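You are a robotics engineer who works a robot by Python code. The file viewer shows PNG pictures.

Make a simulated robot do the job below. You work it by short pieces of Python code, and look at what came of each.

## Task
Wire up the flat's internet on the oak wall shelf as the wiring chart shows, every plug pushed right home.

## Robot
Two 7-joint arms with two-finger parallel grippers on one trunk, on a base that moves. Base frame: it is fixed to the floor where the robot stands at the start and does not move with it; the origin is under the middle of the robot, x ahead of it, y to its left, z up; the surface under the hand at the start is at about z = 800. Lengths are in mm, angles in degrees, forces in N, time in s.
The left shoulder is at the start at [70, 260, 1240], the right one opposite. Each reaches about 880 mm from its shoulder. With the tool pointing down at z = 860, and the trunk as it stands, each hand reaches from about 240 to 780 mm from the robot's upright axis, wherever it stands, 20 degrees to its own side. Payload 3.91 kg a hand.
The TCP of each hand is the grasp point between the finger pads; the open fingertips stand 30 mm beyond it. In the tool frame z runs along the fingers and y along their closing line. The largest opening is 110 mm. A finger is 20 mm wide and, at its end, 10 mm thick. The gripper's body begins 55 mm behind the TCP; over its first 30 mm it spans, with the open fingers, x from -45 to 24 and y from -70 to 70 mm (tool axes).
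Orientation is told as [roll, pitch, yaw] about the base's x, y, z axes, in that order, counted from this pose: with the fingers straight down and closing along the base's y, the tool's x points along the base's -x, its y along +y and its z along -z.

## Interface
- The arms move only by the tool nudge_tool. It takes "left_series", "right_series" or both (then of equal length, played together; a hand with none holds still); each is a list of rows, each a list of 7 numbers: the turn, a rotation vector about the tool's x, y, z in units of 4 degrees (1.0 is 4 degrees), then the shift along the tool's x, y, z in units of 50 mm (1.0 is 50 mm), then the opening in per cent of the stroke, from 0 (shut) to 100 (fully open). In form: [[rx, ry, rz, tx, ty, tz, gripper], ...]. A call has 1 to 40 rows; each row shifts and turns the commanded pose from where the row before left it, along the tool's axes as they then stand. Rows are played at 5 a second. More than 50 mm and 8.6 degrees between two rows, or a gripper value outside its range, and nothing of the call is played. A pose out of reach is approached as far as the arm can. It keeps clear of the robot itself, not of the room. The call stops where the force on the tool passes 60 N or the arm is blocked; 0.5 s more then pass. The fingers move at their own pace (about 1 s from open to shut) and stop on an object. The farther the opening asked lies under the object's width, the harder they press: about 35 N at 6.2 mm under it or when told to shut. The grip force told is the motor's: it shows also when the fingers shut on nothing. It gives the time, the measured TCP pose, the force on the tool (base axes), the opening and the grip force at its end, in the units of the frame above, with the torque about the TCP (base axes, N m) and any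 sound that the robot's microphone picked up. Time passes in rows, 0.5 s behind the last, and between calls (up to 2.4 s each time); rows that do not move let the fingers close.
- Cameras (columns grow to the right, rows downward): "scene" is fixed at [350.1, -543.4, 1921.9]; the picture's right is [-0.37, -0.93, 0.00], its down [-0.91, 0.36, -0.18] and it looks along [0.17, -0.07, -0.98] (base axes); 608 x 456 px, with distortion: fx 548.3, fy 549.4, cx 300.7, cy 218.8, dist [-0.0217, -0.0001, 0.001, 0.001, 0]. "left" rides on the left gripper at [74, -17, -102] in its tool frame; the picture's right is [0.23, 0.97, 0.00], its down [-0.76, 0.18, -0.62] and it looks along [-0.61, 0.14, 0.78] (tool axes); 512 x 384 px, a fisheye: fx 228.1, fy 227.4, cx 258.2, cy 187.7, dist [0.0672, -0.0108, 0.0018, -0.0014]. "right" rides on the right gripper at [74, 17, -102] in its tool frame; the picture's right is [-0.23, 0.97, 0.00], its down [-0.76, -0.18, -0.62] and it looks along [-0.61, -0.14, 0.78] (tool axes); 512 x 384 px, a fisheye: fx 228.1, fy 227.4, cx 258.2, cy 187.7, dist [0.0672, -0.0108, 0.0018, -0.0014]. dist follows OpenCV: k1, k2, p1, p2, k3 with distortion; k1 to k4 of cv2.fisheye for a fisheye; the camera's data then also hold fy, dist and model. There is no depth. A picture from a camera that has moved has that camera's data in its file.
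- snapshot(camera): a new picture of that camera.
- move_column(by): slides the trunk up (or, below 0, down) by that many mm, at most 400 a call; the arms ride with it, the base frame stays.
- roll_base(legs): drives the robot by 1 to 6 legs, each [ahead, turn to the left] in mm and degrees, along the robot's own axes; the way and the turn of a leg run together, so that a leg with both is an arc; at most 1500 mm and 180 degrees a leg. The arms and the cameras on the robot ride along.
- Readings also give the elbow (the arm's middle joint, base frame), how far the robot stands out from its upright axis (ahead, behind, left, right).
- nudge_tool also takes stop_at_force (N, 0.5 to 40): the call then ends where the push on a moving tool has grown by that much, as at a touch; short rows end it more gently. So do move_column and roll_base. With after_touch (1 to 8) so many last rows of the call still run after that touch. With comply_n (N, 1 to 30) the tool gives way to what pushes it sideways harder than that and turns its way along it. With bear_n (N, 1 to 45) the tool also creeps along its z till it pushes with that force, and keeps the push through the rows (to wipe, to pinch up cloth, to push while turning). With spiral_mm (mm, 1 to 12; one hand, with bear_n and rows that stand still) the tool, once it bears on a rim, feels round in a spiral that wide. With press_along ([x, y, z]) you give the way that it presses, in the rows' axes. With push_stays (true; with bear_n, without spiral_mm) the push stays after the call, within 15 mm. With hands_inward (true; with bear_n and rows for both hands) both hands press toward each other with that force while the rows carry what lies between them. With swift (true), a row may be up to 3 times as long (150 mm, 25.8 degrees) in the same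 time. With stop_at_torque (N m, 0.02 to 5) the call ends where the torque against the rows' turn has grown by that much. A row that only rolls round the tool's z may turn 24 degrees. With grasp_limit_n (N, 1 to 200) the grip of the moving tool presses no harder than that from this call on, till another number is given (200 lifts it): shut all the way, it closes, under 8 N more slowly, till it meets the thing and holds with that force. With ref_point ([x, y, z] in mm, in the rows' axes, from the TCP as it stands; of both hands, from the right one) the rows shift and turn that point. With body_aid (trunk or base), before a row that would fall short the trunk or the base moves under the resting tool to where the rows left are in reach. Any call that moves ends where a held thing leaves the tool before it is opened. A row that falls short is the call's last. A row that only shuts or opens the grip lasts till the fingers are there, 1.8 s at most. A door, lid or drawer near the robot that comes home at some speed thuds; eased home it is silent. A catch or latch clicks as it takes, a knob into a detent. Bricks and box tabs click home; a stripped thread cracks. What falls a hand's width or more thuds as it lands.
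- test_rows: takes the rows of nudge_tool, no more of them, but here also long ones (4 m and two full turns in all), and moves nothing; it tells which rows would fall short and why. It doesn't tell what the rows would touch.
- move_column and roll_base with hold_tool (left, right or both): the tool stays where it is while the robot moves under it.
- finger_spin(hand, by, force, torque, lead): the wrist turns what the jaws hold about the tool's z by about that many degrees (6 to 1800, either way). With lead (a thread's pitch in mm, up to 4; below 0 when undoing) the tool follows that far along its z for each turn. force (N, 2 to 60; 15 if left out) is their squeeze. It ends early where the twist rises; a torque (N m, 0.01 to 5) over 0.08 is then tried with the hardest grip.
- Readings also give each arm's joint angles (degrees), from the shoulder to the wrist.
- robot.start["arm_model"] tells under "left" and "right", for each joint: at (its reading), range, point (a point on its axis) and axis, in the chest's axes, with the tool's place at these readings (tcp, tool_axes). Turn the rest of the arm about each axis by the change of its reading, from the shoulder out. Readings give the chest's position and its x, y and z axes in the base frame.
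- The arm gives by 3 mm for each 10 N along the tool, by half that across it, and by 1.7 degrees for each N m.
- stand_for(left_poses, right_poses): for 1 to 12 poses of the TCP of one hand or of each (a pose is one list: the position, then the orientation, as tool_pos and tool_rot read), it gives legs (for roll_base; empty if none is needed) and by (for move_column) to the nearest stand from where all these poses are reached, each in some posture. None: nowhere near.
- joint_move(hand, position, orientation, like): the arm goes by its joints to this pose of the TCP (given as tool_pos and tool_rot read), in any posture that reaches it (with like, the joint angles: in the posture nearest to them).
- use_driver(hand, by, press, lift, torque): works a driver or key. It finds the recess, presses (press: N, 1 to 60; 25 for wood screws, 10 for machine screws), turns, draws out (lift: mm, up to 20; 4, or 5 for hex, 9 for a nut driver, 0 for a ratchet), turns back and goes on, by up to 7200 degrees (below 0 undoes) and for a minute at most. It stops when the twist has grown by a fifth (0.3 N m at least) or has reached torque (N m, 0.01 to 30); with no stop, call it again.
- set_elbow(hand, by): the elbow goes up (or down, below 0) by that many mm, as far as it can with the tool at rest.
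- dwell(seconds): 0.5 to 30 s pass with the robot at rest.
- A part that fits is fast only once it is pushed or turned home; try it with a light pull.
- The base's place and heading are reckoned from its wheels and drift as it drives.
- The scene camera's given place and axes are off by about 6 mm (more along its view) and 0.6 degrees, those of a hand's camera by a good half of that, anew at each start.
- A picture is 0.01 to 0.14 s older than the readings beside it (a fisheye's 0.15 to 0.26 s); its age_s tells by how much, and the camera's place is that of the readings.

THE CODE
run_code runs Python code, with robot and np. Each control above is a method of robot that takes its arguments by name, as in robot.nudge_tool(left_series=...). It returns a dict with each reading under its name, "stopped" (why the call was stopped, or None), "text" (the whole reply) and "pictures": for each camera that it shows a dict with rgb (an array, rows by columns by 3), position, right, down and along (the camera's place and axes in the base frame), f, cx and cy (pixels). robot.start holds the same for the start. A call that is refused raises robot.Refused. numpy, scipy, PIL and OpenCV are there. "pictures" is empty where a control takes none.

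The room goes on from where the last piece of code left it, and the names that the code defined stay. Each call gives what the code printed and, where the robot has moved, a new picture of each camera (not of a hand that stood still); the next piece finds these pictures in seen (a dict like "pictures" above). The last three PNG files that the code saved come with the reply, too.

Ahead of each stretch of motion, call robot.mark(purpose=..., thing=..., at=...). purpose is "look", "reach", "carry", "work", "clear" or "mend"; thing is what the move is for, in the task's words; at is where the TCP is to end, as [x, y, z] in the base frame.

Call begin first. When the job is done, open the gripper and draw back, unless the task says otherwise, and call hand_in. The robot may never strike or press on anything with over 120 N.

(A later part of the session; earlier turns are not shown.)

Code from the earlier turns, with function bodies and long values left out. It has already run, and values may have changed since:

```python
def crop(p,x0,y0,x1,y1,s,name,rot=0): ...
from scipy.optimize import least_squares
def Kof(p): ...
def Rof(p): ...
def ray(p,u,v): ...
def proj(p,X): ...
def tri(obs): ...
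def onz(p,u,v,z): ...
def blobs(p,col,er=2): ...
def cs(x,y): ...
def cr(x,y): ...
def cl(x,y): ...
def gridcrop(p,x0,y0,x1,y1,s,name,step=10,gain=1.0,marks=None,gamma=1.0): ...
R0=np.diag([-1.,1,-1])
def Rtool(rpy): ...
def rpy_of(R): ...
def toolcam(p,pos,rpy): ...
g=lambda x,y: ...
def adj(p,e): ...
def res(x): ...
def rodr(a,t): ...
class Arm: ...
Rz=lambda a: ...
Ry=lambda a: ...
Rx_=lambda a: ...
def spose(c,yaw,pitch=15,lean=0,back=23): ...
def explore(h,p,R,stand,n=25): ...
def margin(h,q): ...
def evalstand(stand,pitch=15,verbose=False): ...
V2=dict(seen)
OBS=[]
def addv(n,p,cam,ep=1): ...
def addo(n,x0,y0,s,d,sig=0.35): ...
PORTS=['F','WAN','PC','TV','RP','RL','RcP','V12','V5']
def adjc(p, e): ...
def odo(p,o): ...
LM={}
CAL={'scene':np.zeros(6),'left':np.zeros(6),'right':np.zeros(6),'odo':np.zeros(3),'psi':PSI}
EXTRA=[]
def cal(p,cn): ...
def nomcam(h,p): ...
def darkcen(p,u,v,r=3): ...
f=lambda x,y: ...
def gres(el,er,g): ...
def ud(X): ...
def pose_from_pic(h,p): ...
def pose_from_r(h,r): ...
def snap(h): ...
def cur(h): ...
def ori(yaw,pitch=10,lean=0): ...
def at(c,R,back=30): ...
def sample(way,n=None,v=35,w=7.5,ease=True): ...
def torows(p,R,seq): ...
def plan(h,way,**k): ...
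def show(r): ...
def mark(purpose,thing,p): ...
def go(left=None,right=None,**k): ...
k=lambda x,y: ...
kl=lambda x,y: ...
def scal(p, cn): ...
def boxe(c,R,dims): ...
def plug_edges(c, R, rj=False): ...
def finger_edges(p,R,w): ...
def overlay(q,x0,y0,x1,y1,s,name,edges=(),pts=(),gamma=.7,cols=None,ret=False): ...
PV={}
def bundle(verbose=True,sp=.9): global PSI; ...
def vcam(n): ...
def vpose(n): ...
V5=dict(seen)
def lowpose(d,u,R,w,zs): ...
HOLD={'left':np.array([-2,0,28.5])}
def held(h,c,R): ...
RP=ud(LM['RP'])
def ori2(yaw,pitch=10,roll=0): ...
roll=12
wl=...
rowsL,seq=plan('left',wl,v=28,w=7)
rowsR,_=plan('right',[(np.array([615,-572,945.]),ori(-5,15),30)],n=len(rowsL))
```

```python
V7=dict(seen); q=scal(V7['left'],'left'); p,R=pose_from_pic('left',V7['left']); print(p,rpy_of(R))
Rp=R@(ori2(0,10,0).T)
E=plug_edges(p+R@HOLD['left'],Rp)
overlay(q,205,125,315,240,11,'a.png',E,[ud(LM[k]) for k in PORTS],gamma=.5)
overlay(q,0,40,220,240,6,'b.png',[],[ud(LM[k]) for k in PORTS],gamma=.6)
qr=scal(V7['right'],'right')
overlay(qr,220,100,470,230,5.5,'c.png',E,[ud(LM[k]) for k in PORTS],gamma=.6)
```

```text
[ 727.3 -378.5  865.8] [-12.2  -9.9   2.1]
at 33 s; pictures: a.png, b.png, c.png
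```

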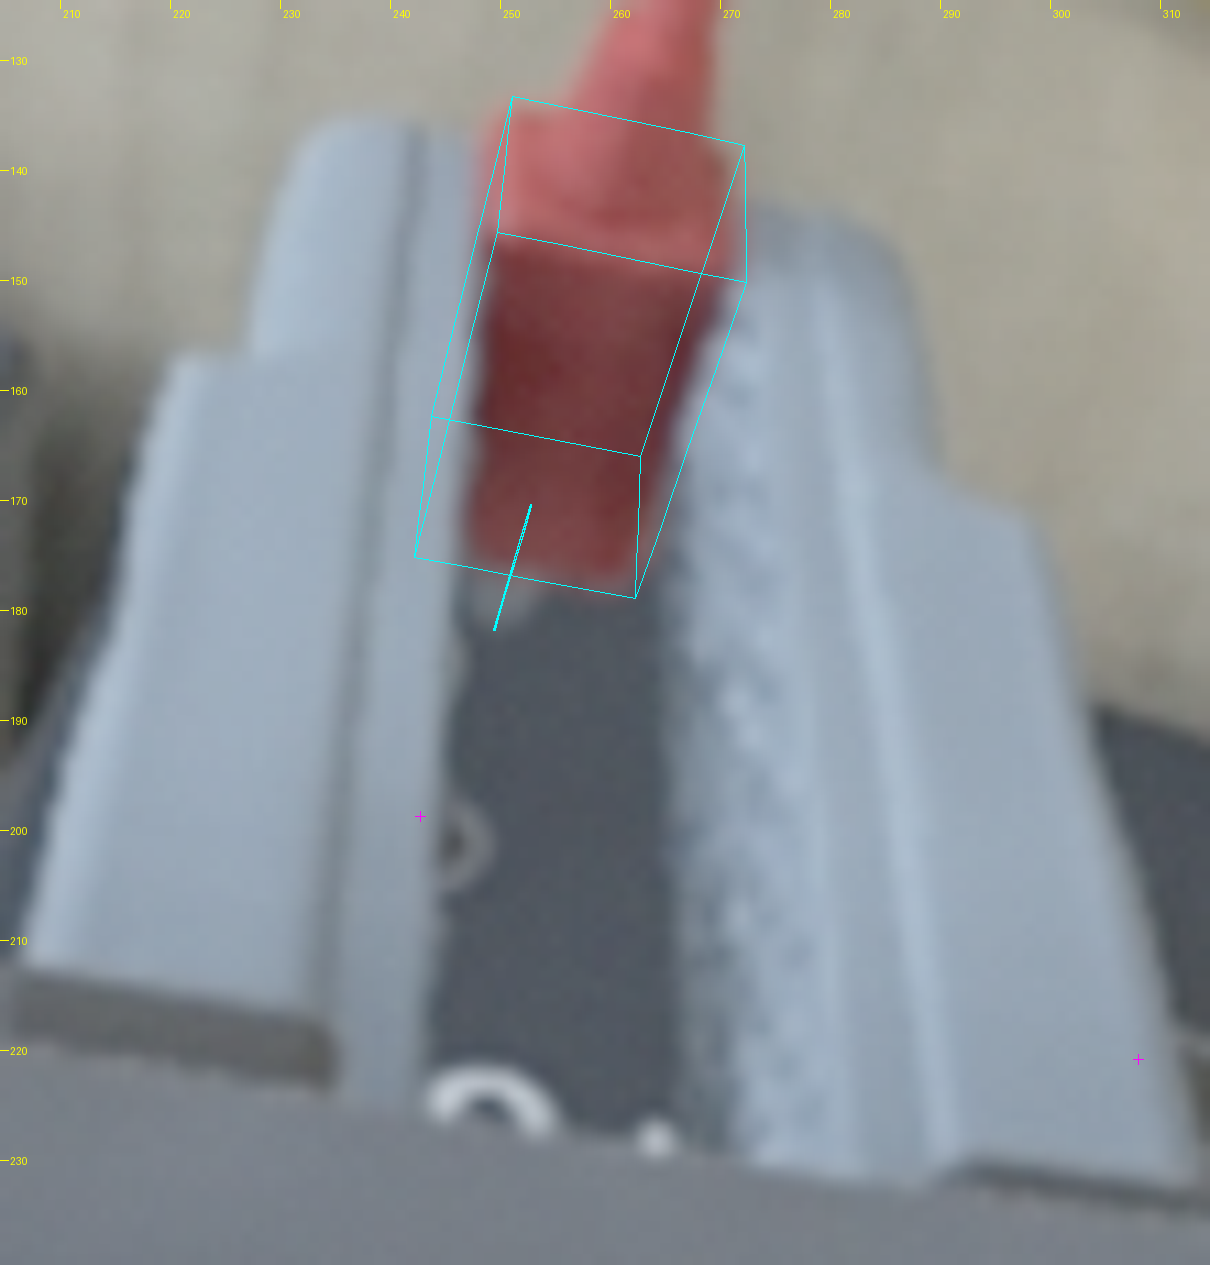

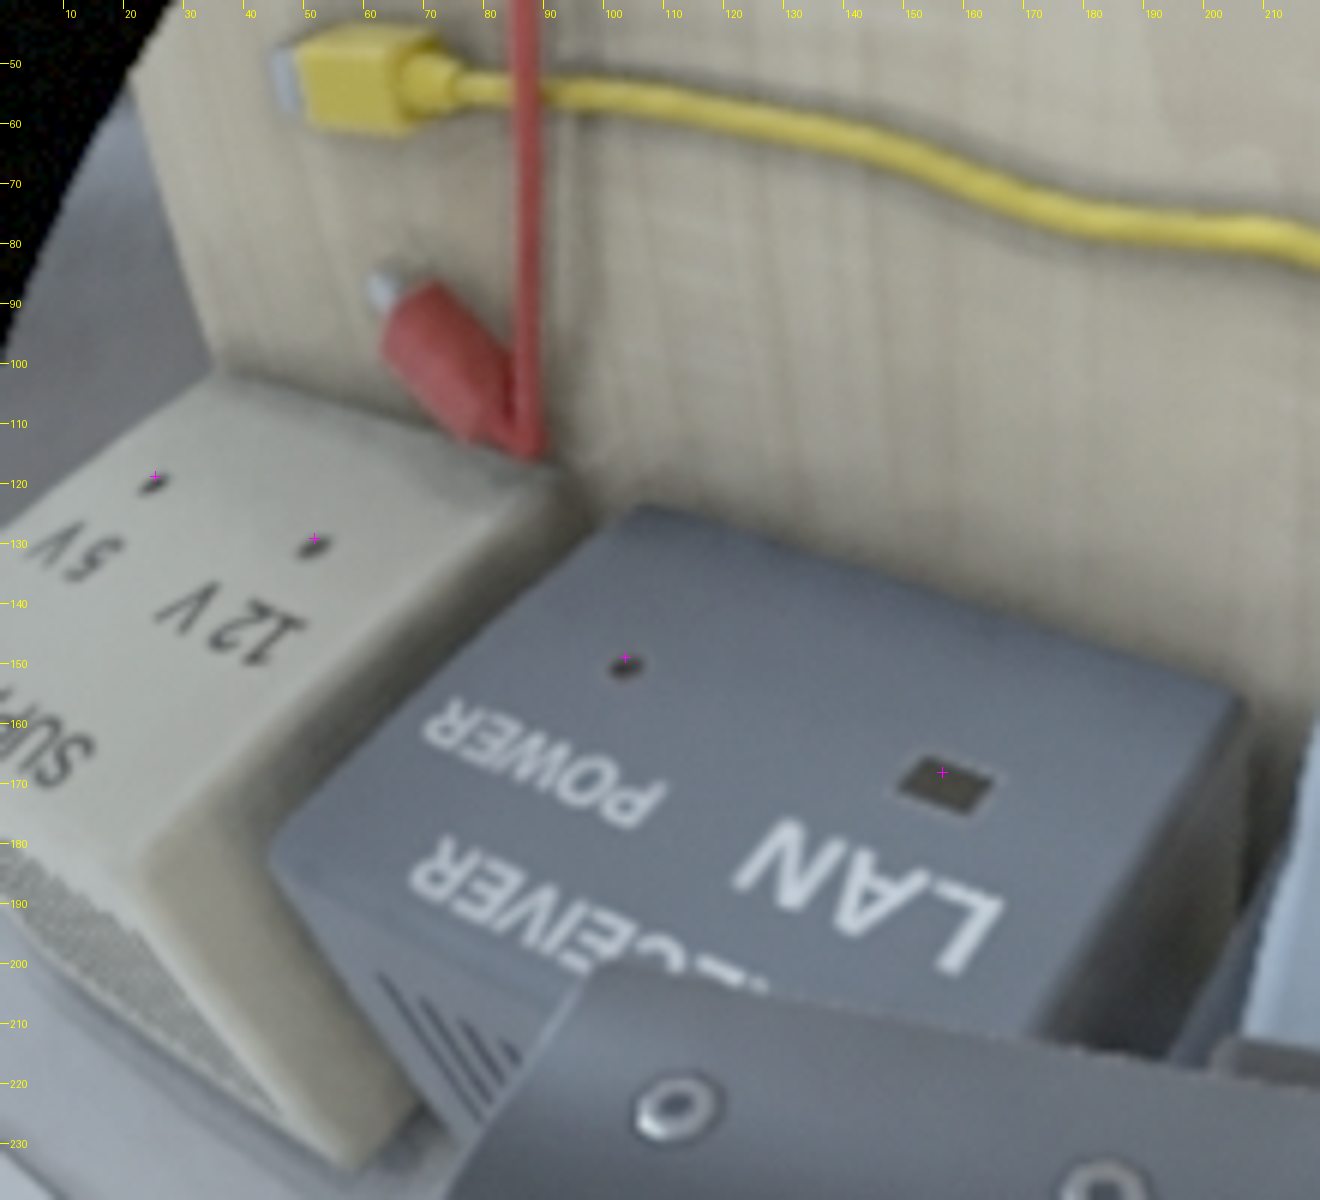

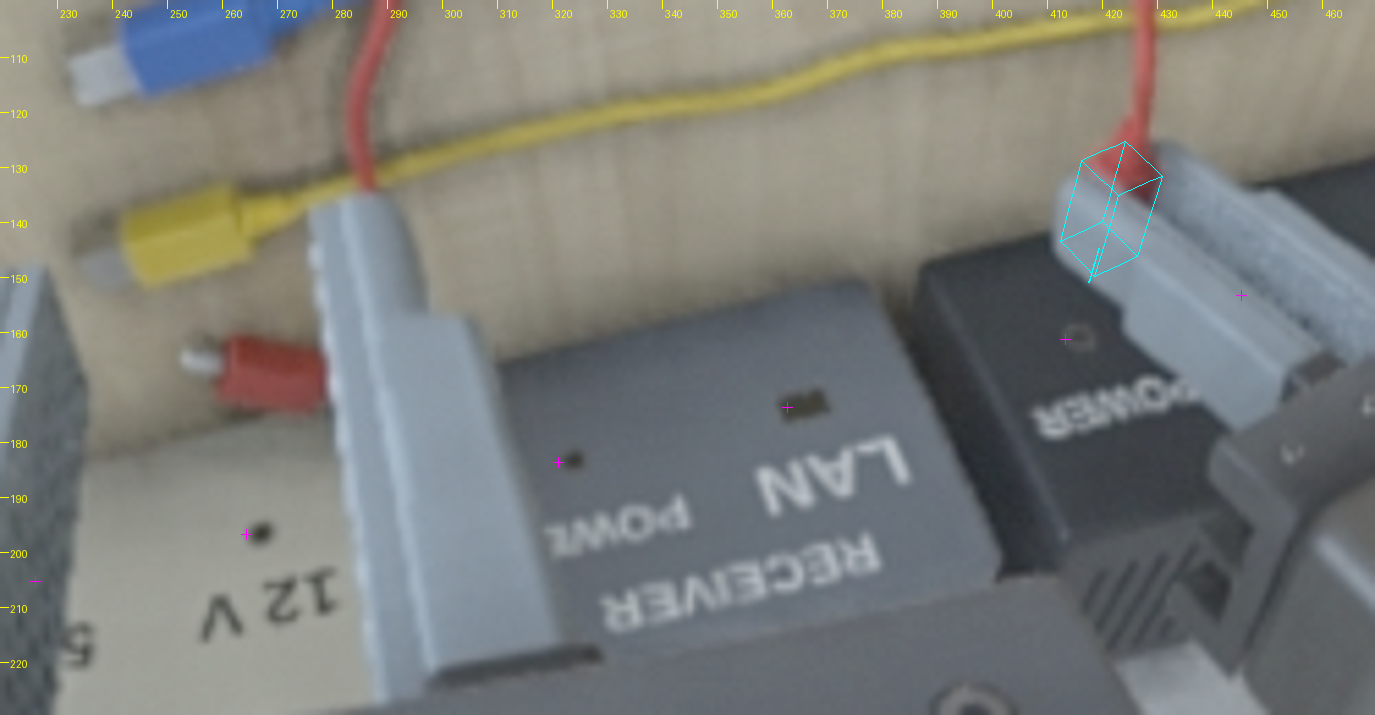

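```python
addv('l7',V7['left'],'left'); addv('r7',V7['right'],'right')
addo('l7',205,125,11,dict(RP=(436,842,.7)))
addo('l7',0,40,6,dict(V5=(153,484),V12=(314,548),RcP=(626,667),RL=(945,785),yR=(370,81,.7)))
u,v=darkcen(V7['left'],466,272,5); print(u,v); OBS.append(('l7','F',u,v,.35))
addo('r7',220,100,5.5,dict(V12=(260,533),RcP=(573,460),RL=(804,405),RP=(1080,337),yR=(187,236,.6)))
bundle(); 
for n in('l7','r7'): print(n,PV[n],*vpose(n)[:1],rpy_of(vpose(n)[1]))
q=vcam('l7'); p,R=vpose('l7'); Rp=R@(ori2(0,10,0).T)
HOLD['left']=np.array([-2.0,0,28.7])
c=p+R@HOLD['left']; print('pin tip',c+Rp[:,0]*25,Rp[:,0].round(3).tolist(),'socket',ud(LM['RP']))
E=plug_edges(c,Rp)
overlay(q,205,125,315,240,11,'a.png',E,[ud(LM[k]) for k in PORTS],gamma=.5)
overlay(vcam('r7'),390,105,470,185,12,'c.png',E+finger_edges(p,R,15),[ud(LM[k]) for k in PORTS],gamma=.6)
```

```text
465.99967852550355 271.88887698242604
cost 44.1 n 172 {'scene': [0.3, 0.4, 0.06, 1.25, -2.17, -13.02], 'left': [0.02, 0.07, 0.17, -0.11, 0.11, 1.87], 'right': [-0.37, 0.07, 0.1, 2.19, -1.99, 1.8], 'odo': [-5.07, -0.61, -0.48], 'psi': -15.56}
F [ 780.6 -130.1  838.6]; PC [ 781.  -272.4  838.8]; RL [ 781.2 -462.8  838.7]; RP [ 781.  -384.4  838.7]; RcP [ 781.4 -523.1  838.8]; TV [ 780.7 -328.1  838.8]; V12 [ 781.7 -605.3  838.7]; V5 [ 781.6 -665.3  838.8]; WAN [ 781.  -215.9  838.6]; bL [ 653.7 -136.1  806.5]; bR [ 655.4 -579.1  806.3]; fBL [780.8 -90.8 800.4]; fBR [ 782.3 -168.3  800.3]; fTL [781.1 -93.7 909. ]; fTR [ 781.3 -170.3  907.1]; gL [ 571.5 -153.   806.5]; gR [ 605.3 -595.2  806.4]; rL [ 751.9 -144.7  806.2]; rR [ 753.7 -586.7  806.2]; reTL [ 781.2 -432.5  895.4]; roBL [ 782.1 -187.5  800.8]; roTL [ 781.7 -186.7  892.4]; sFL [546.  -83.9 800. ]; sFR [ 547.6 -701.2  799.9]; suTL [ 781.4 -572.7  907.6]; suTR [ 781.7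 -695.   908.3]; yL [ 704.6 -155.4  806.3]; yR [ 706.2 -597.7  806.3]; 
  resid l0 sFL [-1.9  1. ]
l7 [ 0.1 -0.   0.   0.  -0.7  0.5] [ 727.  -378.8  864.8] [-12.2  -9.8   2.1]
r7 [-0.  -0.1  0.  -0.7  0.2  0.6] [ 613.8 -572.3  944.8] [ -0.3 -14.8  -5.2]
pin tip [ 759.  -384.6  837.6] [1.0, -0.0, 0.001] socket [ 781.  -384.4  838.7]
at 33 s; pictures: a.png, c.png
```

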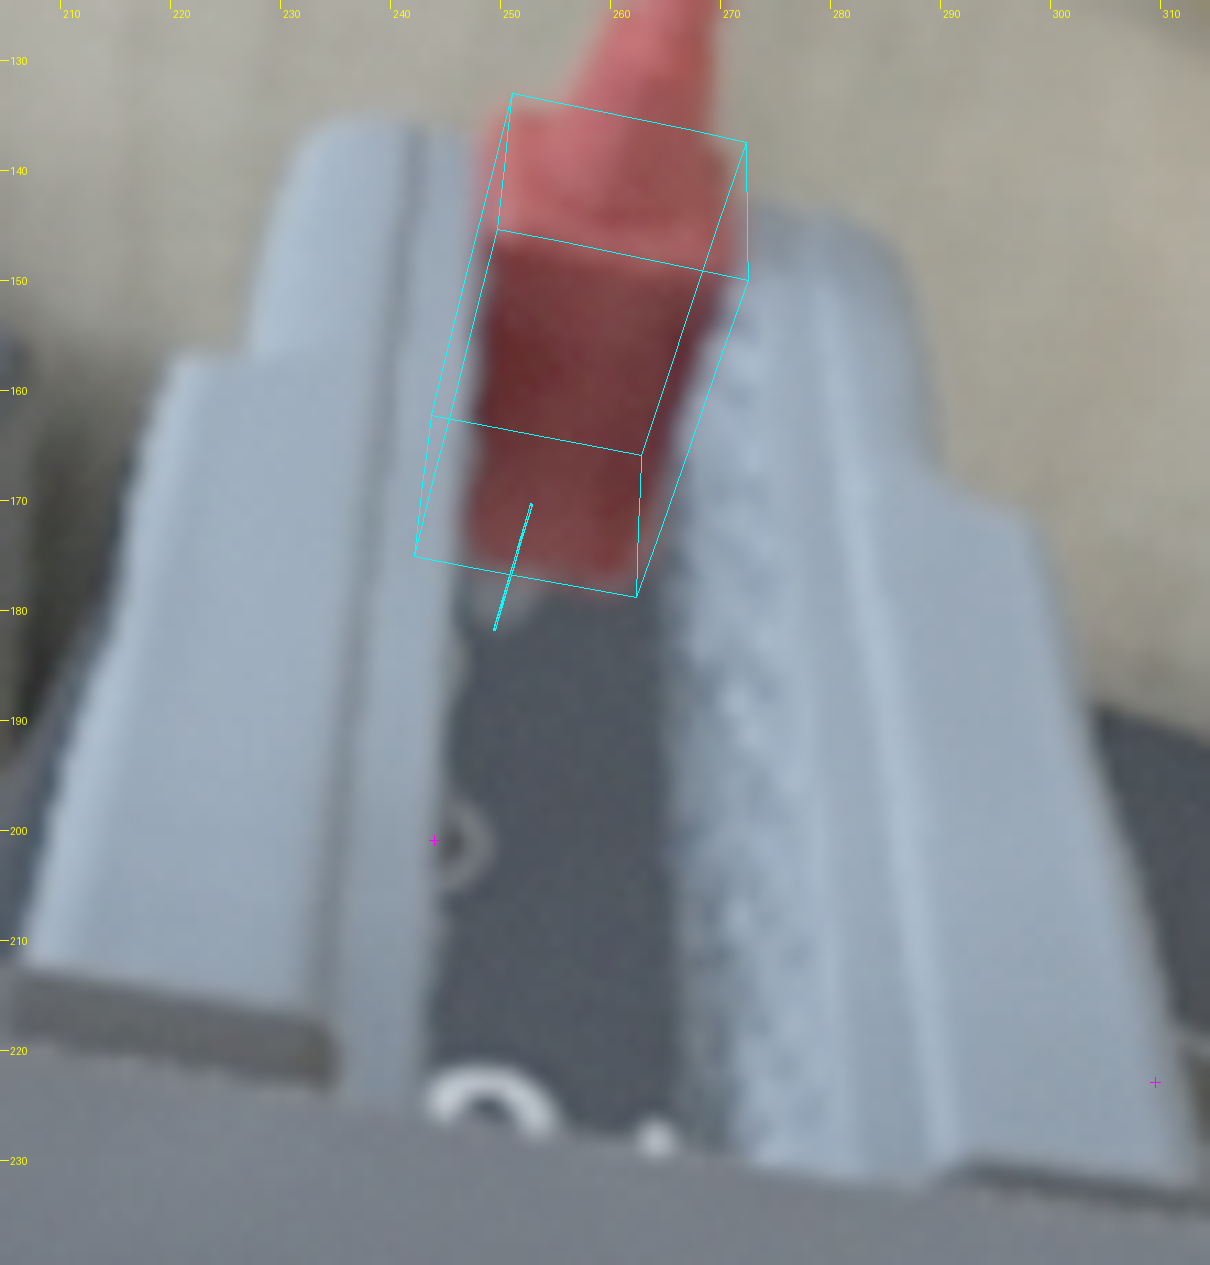

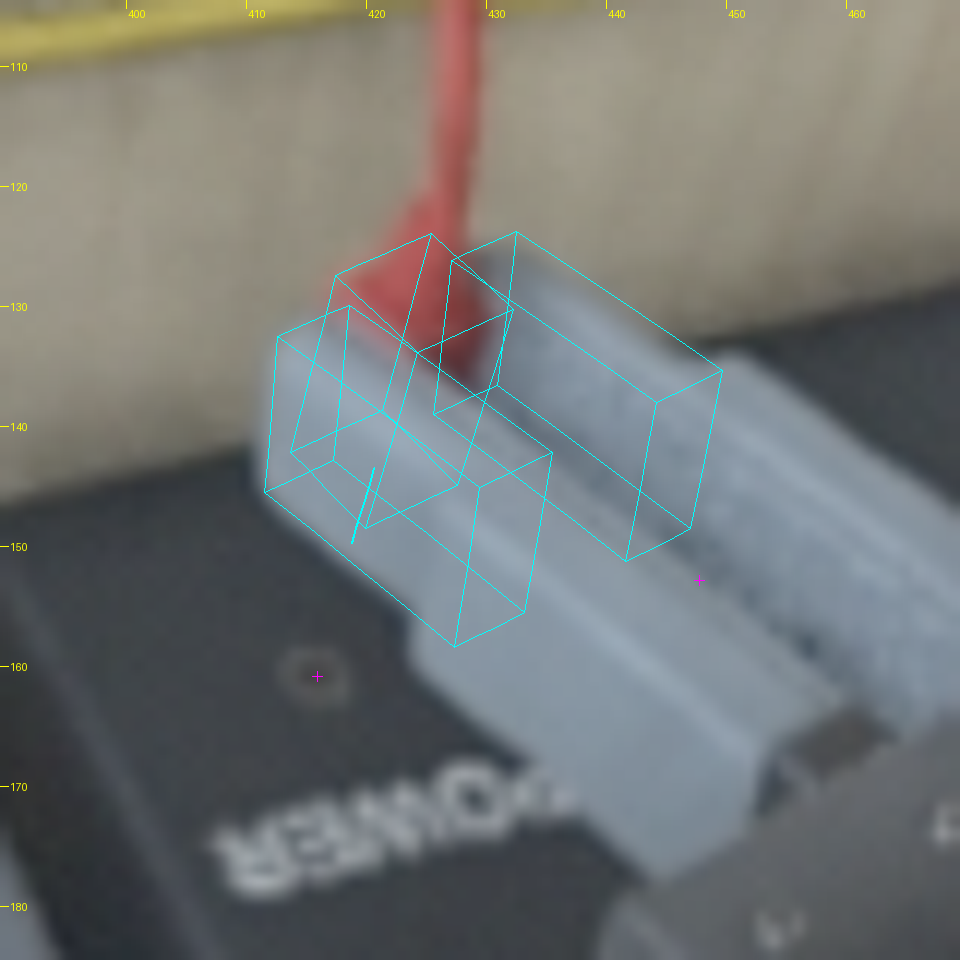

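```python
def trows(R,steps,gw=0): return [[0,0,0,*map(float,R.T@np.array(s,float)/50),gw/1.1] for s in steps]
p,R=vpose('l7')
mark('work','red cable plug',p+[34,0,1])
r=go(left=trows(R,[(5,.1,.4),(5,.1,.4),(5,0,0),(4,0,0),(3,0,0)]+[(1.6,0,0)]*10),stop_at_force=8)
p,R=cur('left'); print(p, 'body front',p+R@HOLD['left']+[13,0,0])
```

```text
t 35.4 stopped stopped in row 10 (left hand): the force on the tool changed by as much as was asked; the commanded pose now lies on the row's line, as far along as the tool got
left [ 751.5 -379.2  866.2] [-12.2 -10.    2.3] w 13.9 gf 35.2 F [-0.8  2.8  1. ] T [0.04, -0.03, 0.1] q [ 29. -10. -32.  60. -29. -72.  74.] elb [ 520. -112. 1091.]
right [ 614.3 -572.4  945. ] [ -0.2 -14.7  -5. ] w 30.1 gf 0.0 F [-0.1 -0.4 -0.4] T [0.03, 0.02, 0.0] q [   2.    2.   -5.  114.   11. -101.  -12.] elb [ 277. -528. 1025.]
["left joints allow a turn about the tool's z of: [360.0, -10.0]", "stopped in row 10 (left hand): the force on the tool changed by as much as was asked; the commanded pose now lies on the row's line, as far along as the tool got"]
[ 752.3 -380.7  866.4] body front [ 772.4 -386.5  839.1]
at 35 s; pictures: scene, left
```

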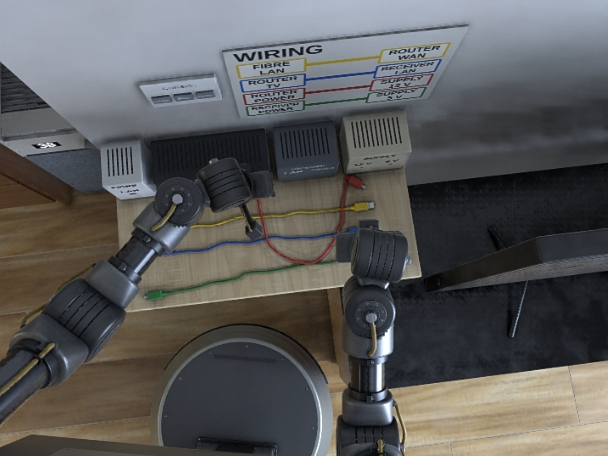

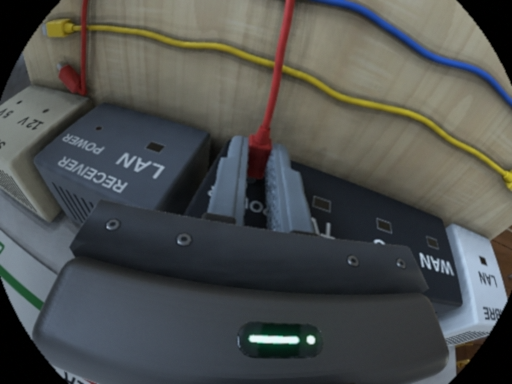

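```python
V8={'left':seen['left'],'right':snap('right')}
def localize(pic,cn,obs,sp=.9,verbose=True):
    X=np.array([LM[k] for k in obs]); uv=np.array([v[:2] for v in obs.values()])
    f=lambda e:np.r_[((proj(adjc(pic,CAL[cn]+e),X)-uv)/.35).ravel(),e/[.15,.15,.15,sp,sp,sp]]
    s=least_squares(f,np.zeros(6),loss='soft_l1',f_scale=2); q=adjc(pic,s.x)
    if verbose: print('loc',np.round(s.x,1),'res',np.round(s.fun[:-6]*.35,1))
    return scal(q,cn),*pose_from_pic(cn,q)
q=scal(V8['left'],'left'); 
overlay(q,0,70,200,200,6.5,'b.png',[],[ud(LM[k]) for k in PORTS],gamma=.6)
overlay(q,230,130,500,290,5,'a.png',[],[ud(LM[k]) for k in PORTS],gamma=.5)
overlay(adjc(vcam('r7'),np.zeros(6))|{'rgb':V8['right']['rgb']},380,110,460,190,12,'c.png',[],[ud(LM[k]) for k in PORTS],gamma=.6)
```

```text
at 35 s; pictures: b.png, a.png, c.png
```

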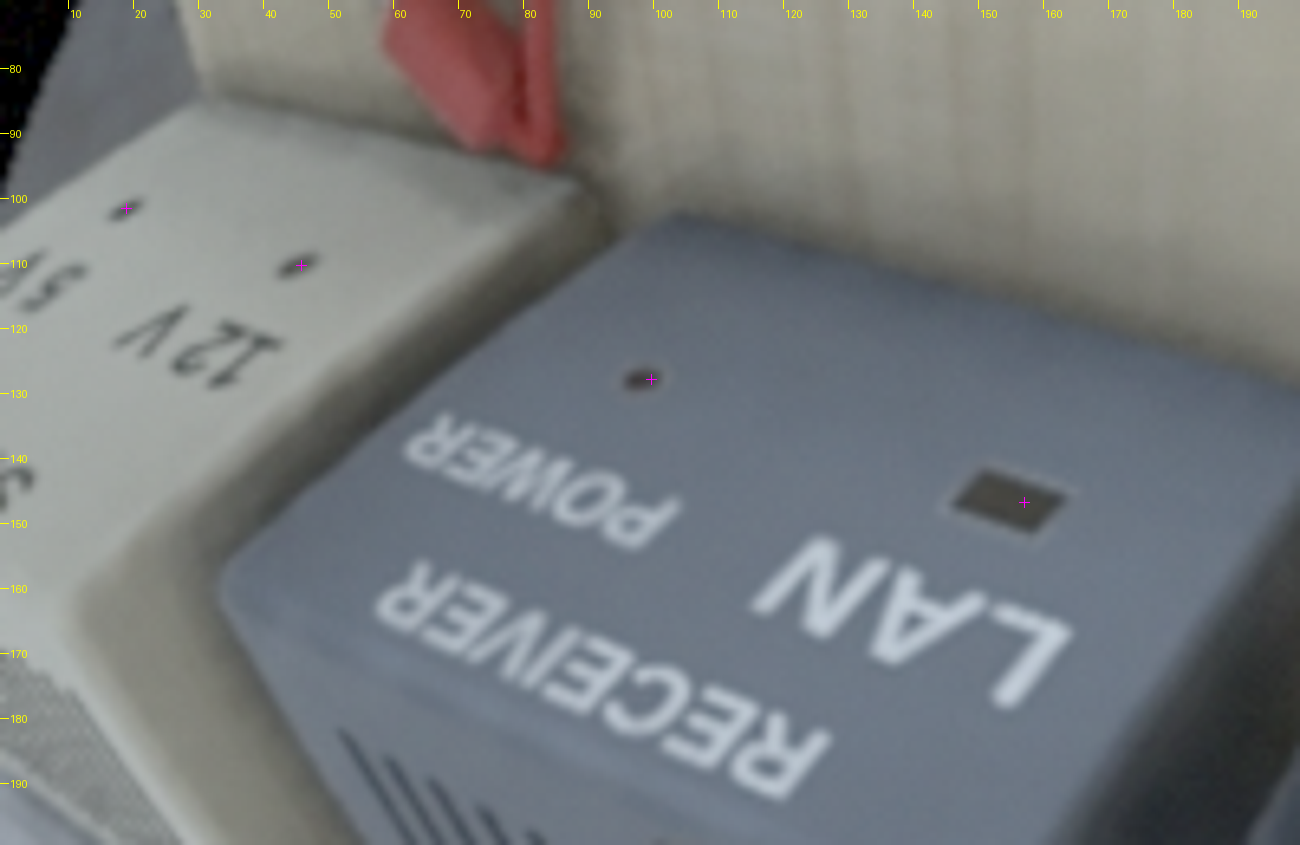

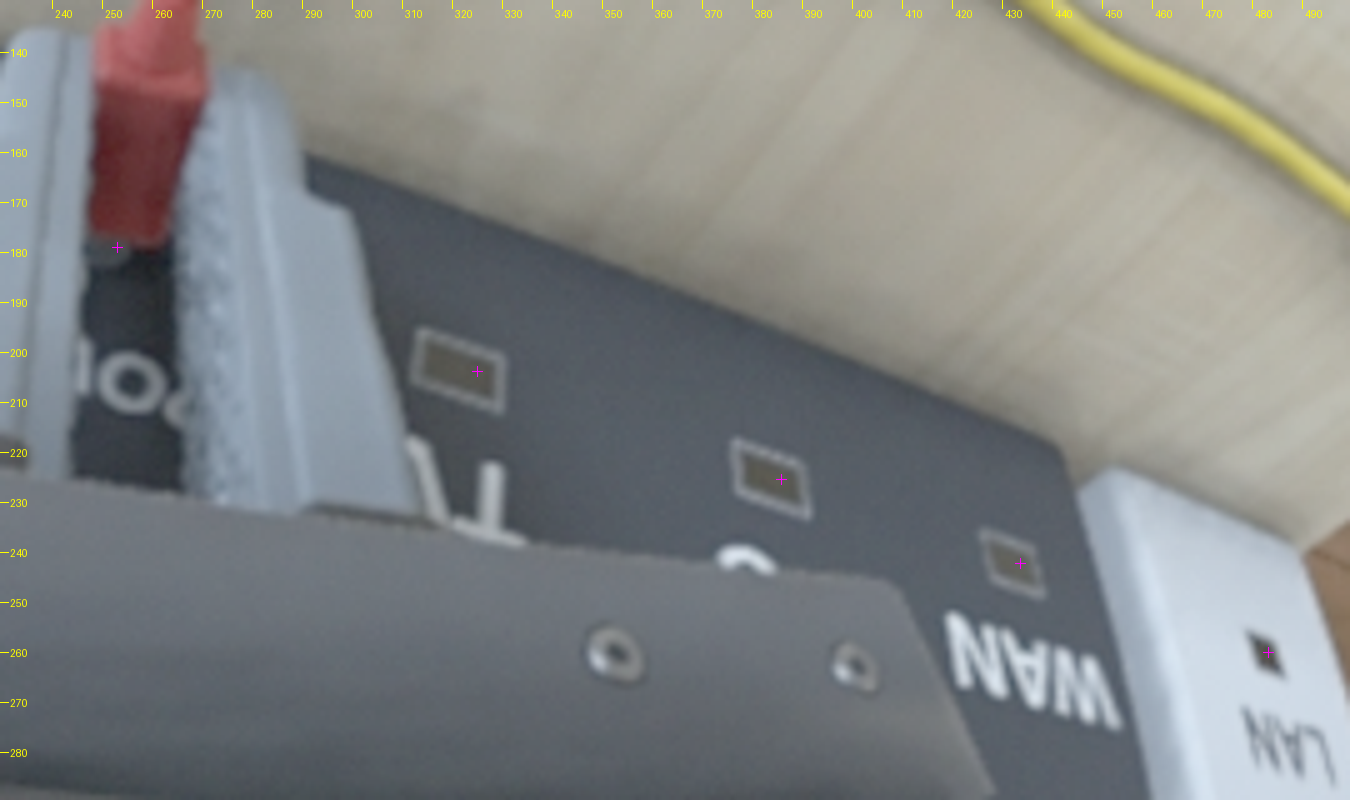

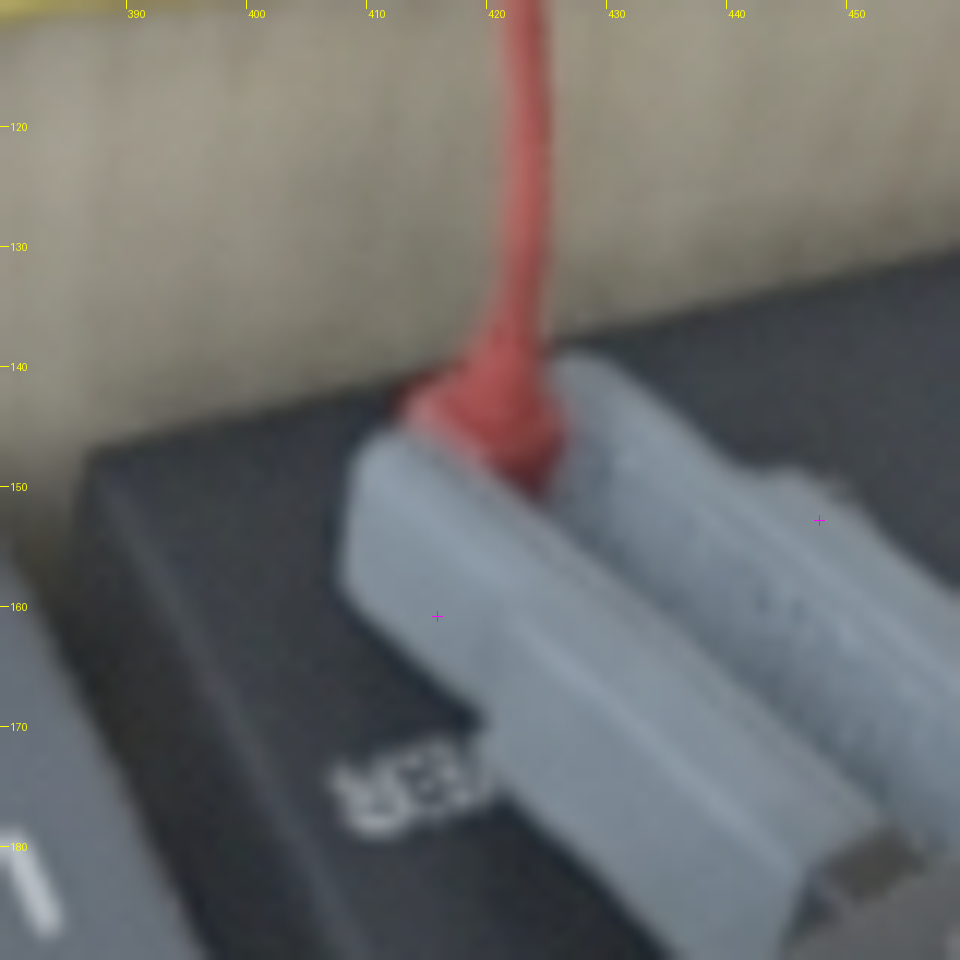

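```python
addv('l8',V8['left'],'left')
addo('l8',0,70,6.5,dict(V5=(125,209),V12=(298,265),RcP=(643,379),RL=(1008,501)))
addo('l8',230,130,5,dict(TV=(458,370),PC=(771,478),WAN=(1013,564),F=(1266,653)))
bundle()
q=vcam('l8'); p,R=vpose('l8'); Rp=R@(ori2(0,10,0).T); print(PV['l8'],p)
c=p+R@HOLD['left']; print('body front',c+Rp[:,0]*13,Rp[:,0].round(3).tolist(),'socket',ud(LM['RP']))
E=plug_edges(c,Rp); RP=ud(LM['RP'])
ring=[RP+[0,4.2*np.cos(a),4.2*np.sin(a)] for a in np.linspace(0,6.283,13)]
overlay(q,225,130,295,215,14,'a.png',E+list(zip(ring,ring[1:])),[RP],gamma=.5)
overlay(q,225,130,295,215,14,'b.png',[],[],gamma=.5)
```

```text
cost 48.4 n 188 {'scene': [0.29, 0.39, 0.06, 1.7, -2.26, -13.39], 'left': [0.04, 0.02, 0.17, 0.04, 0.21, 1.61], 'right': [-0.37, 0.08, 0.11, 2.08, -1.91, 1.55], 'odo': [-5.18, -1.05, -0.47], 'psi': -15.56}
F [ 780.4 -130.5  838.8]; PC [ 780.9 -272.9  838.9]; RL [ 781.2 -463.4  839. ]; RP [ 781.  -384.9  838.9]; RcP [ 781.4 -523.6  838.9]; TV [ 781.  -329.2  839. ]; V12 [ 781.7 -605.9  838.8]; V5 [ 781.6 -665.9  838.9]; WAN [ 780.8 -216.4  838.8]; bL [ 653.7 -136.6  806.6]; bR [ 655.4 -579.7  806.4]; fBL [780.8 -91.2 800.5]; fBR [ 782.2 -168.7  800.4]; fTL [781.  -94.1 909.1]; fTR [ 781.2 -170.7  907.2]; gL [ 571.4 -153.5  806.7]; gR [ 605.2 -595.8  806.5]; rL [ 751.8 -145.2  806.4]; rR [ 753.7 -587.3  806.4]; reTL [ 781.2 -433.1  895.6]; roBL [ 782.  -187.9  800.9]; roTL [ 781.6 -187.1  892.6]; sFL [545.9 -84.4 800. ]; sFR [ 547.6 -701.9  799.9]; suTL [ 781.4 -573.3  907.8]; suTR [ 781.7 -695.7  908.5]; yL [ 704.5 -155.9  806.4]; yR [ 706.2 -598.2  806.4]; 
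  resid l0 sFL [-1.9  1. ]
[ 0.  -0.1 -0.   1.8  0.3 -0.1] [ 752.1 -379.1  866.2]
body front [ 772.1 -384.9  839. ] [1.0, 0.002, 0.003] socket [ 781.  -384.9  838.9]
at 35 s; pictures: a.png, b.png
```

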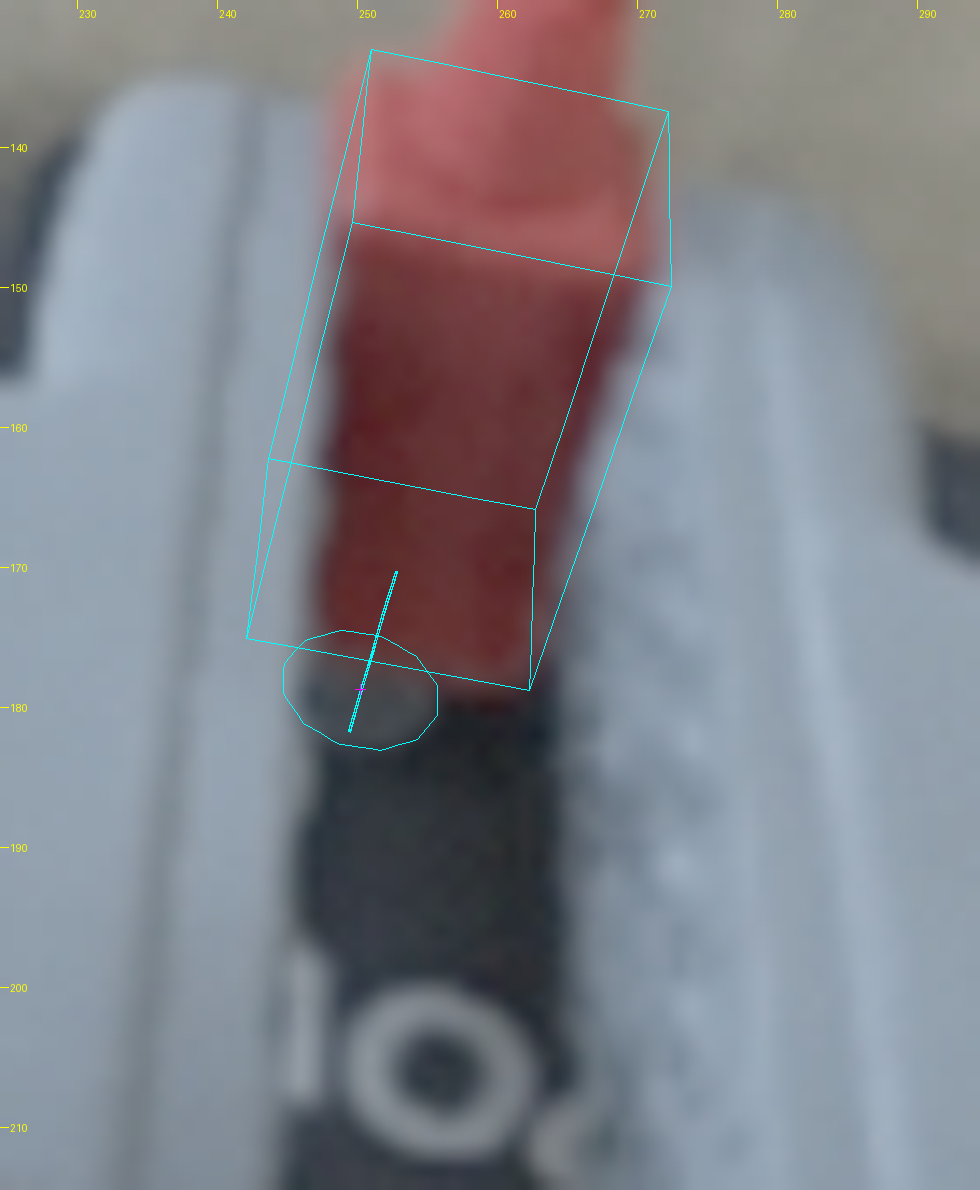

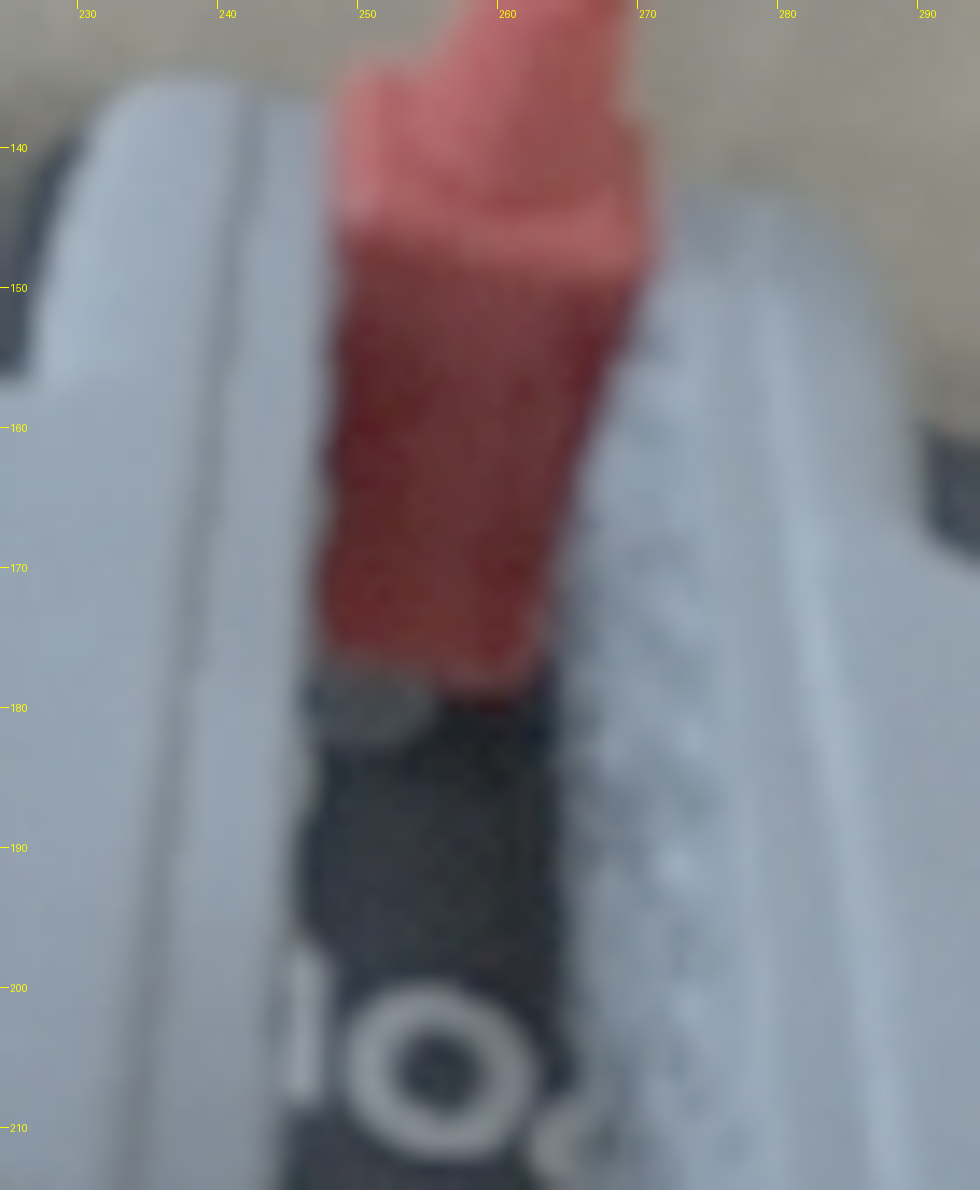

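```python
ax=(R.T@np.array([1.,0,0])).tolist()
r=go(left=[[0,0,0,0,0,0,0]]*3,bear_n=16,spiral_mm=2.5,press_along=ax)
p,R=cur('left'); print(p, 'body front',p+R@HOLD['left']+[13,0,0])
```

```text
t 38.6 stopped stopped in row 3 (left hand): it sank and bears again, or is held from two sides; the commanded pose is now the measured one
left [ 761.3 -379.5  867.8] [-12.1  -7.    1. ] w 13.9 gf 35.0 F [-2.6  1.  -0.1] T [0.01, 0.04, 0.06] q [ 31. -11. -27.  55. -32. -72.  72.] elb [ 533. -123. 1098.]
right [ 614.2 -572.4  945.1] [ -0.2 -14.7  -5. ] w 30.1 gf 0.1 F [ 1.1 -0.4  0.5] T [0.0, -0.01, 0.0] q [   2.    2.   -5.  114.   11. -101.  -12.] elb [ 277. -528. 1025.]
["left joints allow a turn about the tool's z of: [360.0, -10.0]", 'the left tool went since the first touch: [7.5, -1.3, 1.2]', 'heard: snap', 'stopped in row 3 (left hand): it sank and bears again, or is held from two sides; the commanded pose is now the measured one']
[ 761.9 -378.1  867.1] body front [ 780.5 -384.1  839.5]
at 39 s; pictures: scene, left
```

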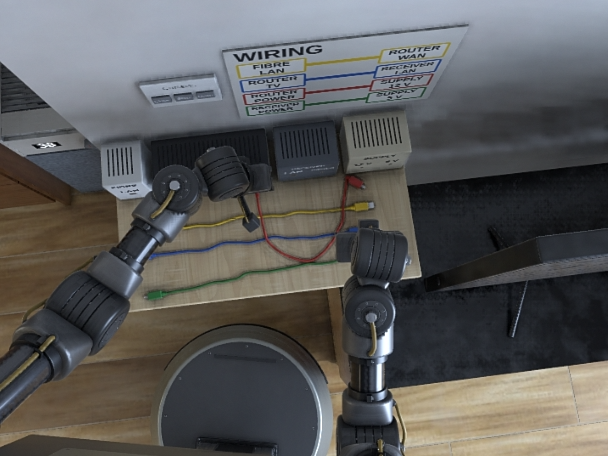

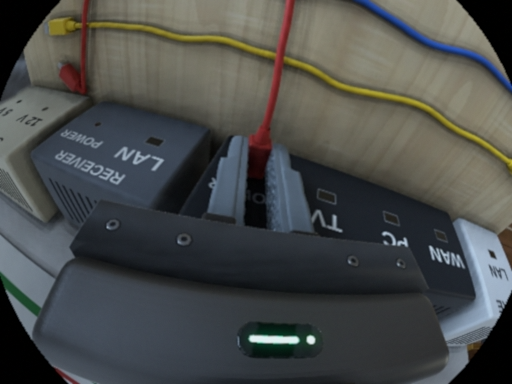

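```python
V9=dict(seen)
Sc=scal(V9['scene'],'scene'); 
for nm,px in dict(apex=(305,263),l=(277,252),r=(333,247)).items(): print(nm,onz(Sc,*px,812))
k=lambda x,y:(95+(x+.5)/4.2-.5,105+(y+.5)/4.2-.5)
S2=scal(V2['scene'],'scene')
for nm,a,b in[('bL',(151,640),(252,632)),('bR',(1149,524),(1050,536)),('yL',(183,534),(285,526)),('yR',(1172,420),(1075,432)),('gL',(208,805),(300,793)),('gR',(1190,620),(1097,634))]:
    A,B=onz(S2,*k(*a),806.5),onz(S2,*k(*b),806.5); print(nm,np.degrees(np.arctan2(*(A-B)[1::-1])).round(1))
def grasp_pose(c,yaw,pitch=10,up=0,zt=802.6,behind=3.0):
    R=ori2(yaw,pitch,0); dirn=Rz(yaw)[:,0]; T=np.array([c[0],c[1],zt])-dirn*(behind-0.7)
    return T-R[:,2]*(30+up),R
p,R=cur('left')
gl=grasp_pose(ud(LM['bL']),90,up=28); gr=grasp_pose(ud(LM['bR']),-90,up=28)
pre=[(p,R,30),(p,R,30)]
way=[(p,R,30),(p+[-8,6,30],ori2(2,10,12),32),(np.array([700,-300,905.]),ori2(30,10,6),32),(gl[0]+[5,-25,35],ori2(78,10,0),32),(*gl,32)]
seqL=pre+sample(way,v=30,w=7.5); rowsL=torows(p,R,seqL)
rowsR,seqR=plan('right',[(gr[0]+[-5,8,45],ori2(-65,12),32),(*gr,32)],n=len(rowsL))
print(len(rowsL),robot.test_rows(left_series=rowsL,right_series=rowsR)['text'])
```

```text
apex [ 599.1 -465.5  812. ]
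l [ 628.4 -410.8  812. ]
r [ 625.3 -526.9  812. ]
bL 87.9
bR -89.7
yL 87.9
yR -89.4
gL 90.8
gR -88.1
20 every row is in reach
at 39 s; pictures: scene
```

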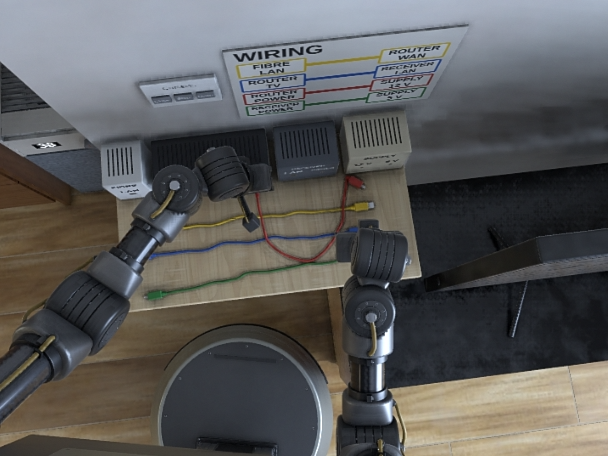

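```python
def release(h,thing,up=(-8,0,28),w=30):
    p,R=cur(h); seq=[(p,R,w)]*2+sample([(p,R,w),(p+np.array(up),R,w)],n=3)
    mark('clear',thing,seq[-1][0]); return go(**{h:torows(p,R,seq)})
def both(wl,wr,v=30,w=7.5,n=None):
    nl=len(plan('left',wl,v=v,w=w)[0]); nr=len(plan('right',wr,v=v,w=w)[0]); n=n or max(nl,nr)
    a,sa=plan('left',wl,n=n); b,sb=plan('right',wr,n=n); return a,b,sa,sb
r=release('left','red cable plug',(-8,6,28))
a,b,sa,sb=both([(np.array([700,-300,905.]),ori2(30,10,6),32),(gl[0]+[5,-25,35],ori2(78,10,0),32),(*gl,32)],[(gr[0]+[-5,8,45],ori2(-65,12),32),(*gr,32)])
mark('reach','blue cable plugs',gl[0]); r=go(left=a,right=b); print(gl[0],gr[0])
```

```text
t 40.3 stopped None
left [ 754.6 -373.8  895.4] [-12.1  -7.1   1. ] w 29.7 gf 0.0 F [-0.1 -0.1 -0.1] T [0.02, -0.05, 0.02] q [ 29. -11. -23.  63. -38. -79.  75.] elb [ 522. -122. 1089.]
right [ 614.9 -572.8  944.7] [ -0.2 -14.7  -5. ] w 30.1 gf 0.1 F [-0.1 -0.4 -0.3] T [-0.01, 0.01, -0.02] q [   2.    2.   -5.  114.   11. -101.  -12.] elb [ 277. -528. 1025.]
["left joints allow a turn about the tool's z of: [360.0, 0.0]"]
t 44.2 stopped None
left [ 652.1 -149.4  858.9] [ 0.3 -9.9 90.1] w 31.7 gf 0.1 F [ 0.1 -0.5 -0.5] T [0.03, 0.02, 0.01] q [   6.    5.  -26.   97.   -4. -106.  130.] elb [ 408.   12. 1025.]
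right [ 656.4 -568.9  860.3] [ -0.2  -9.9 -89.7] w 32.0 gf 0.0 F [ 0.8 -0.2  0. ] T [-0.0, 0.01, -0.01] q [ 16.   8. -28.  84.  34. -99.  70.] elb [ 356. -570. 1043.]
["left joints allow a turn about the tool's z of: [120.0, -80.0]", "right joints allow a turn about the tool's z of: [140.0, -330.0]"]
[ 653.7 -149.   859.7] [ 655.4 -567.3  859.7]
at 44 s; pictures: scene, right, left
```

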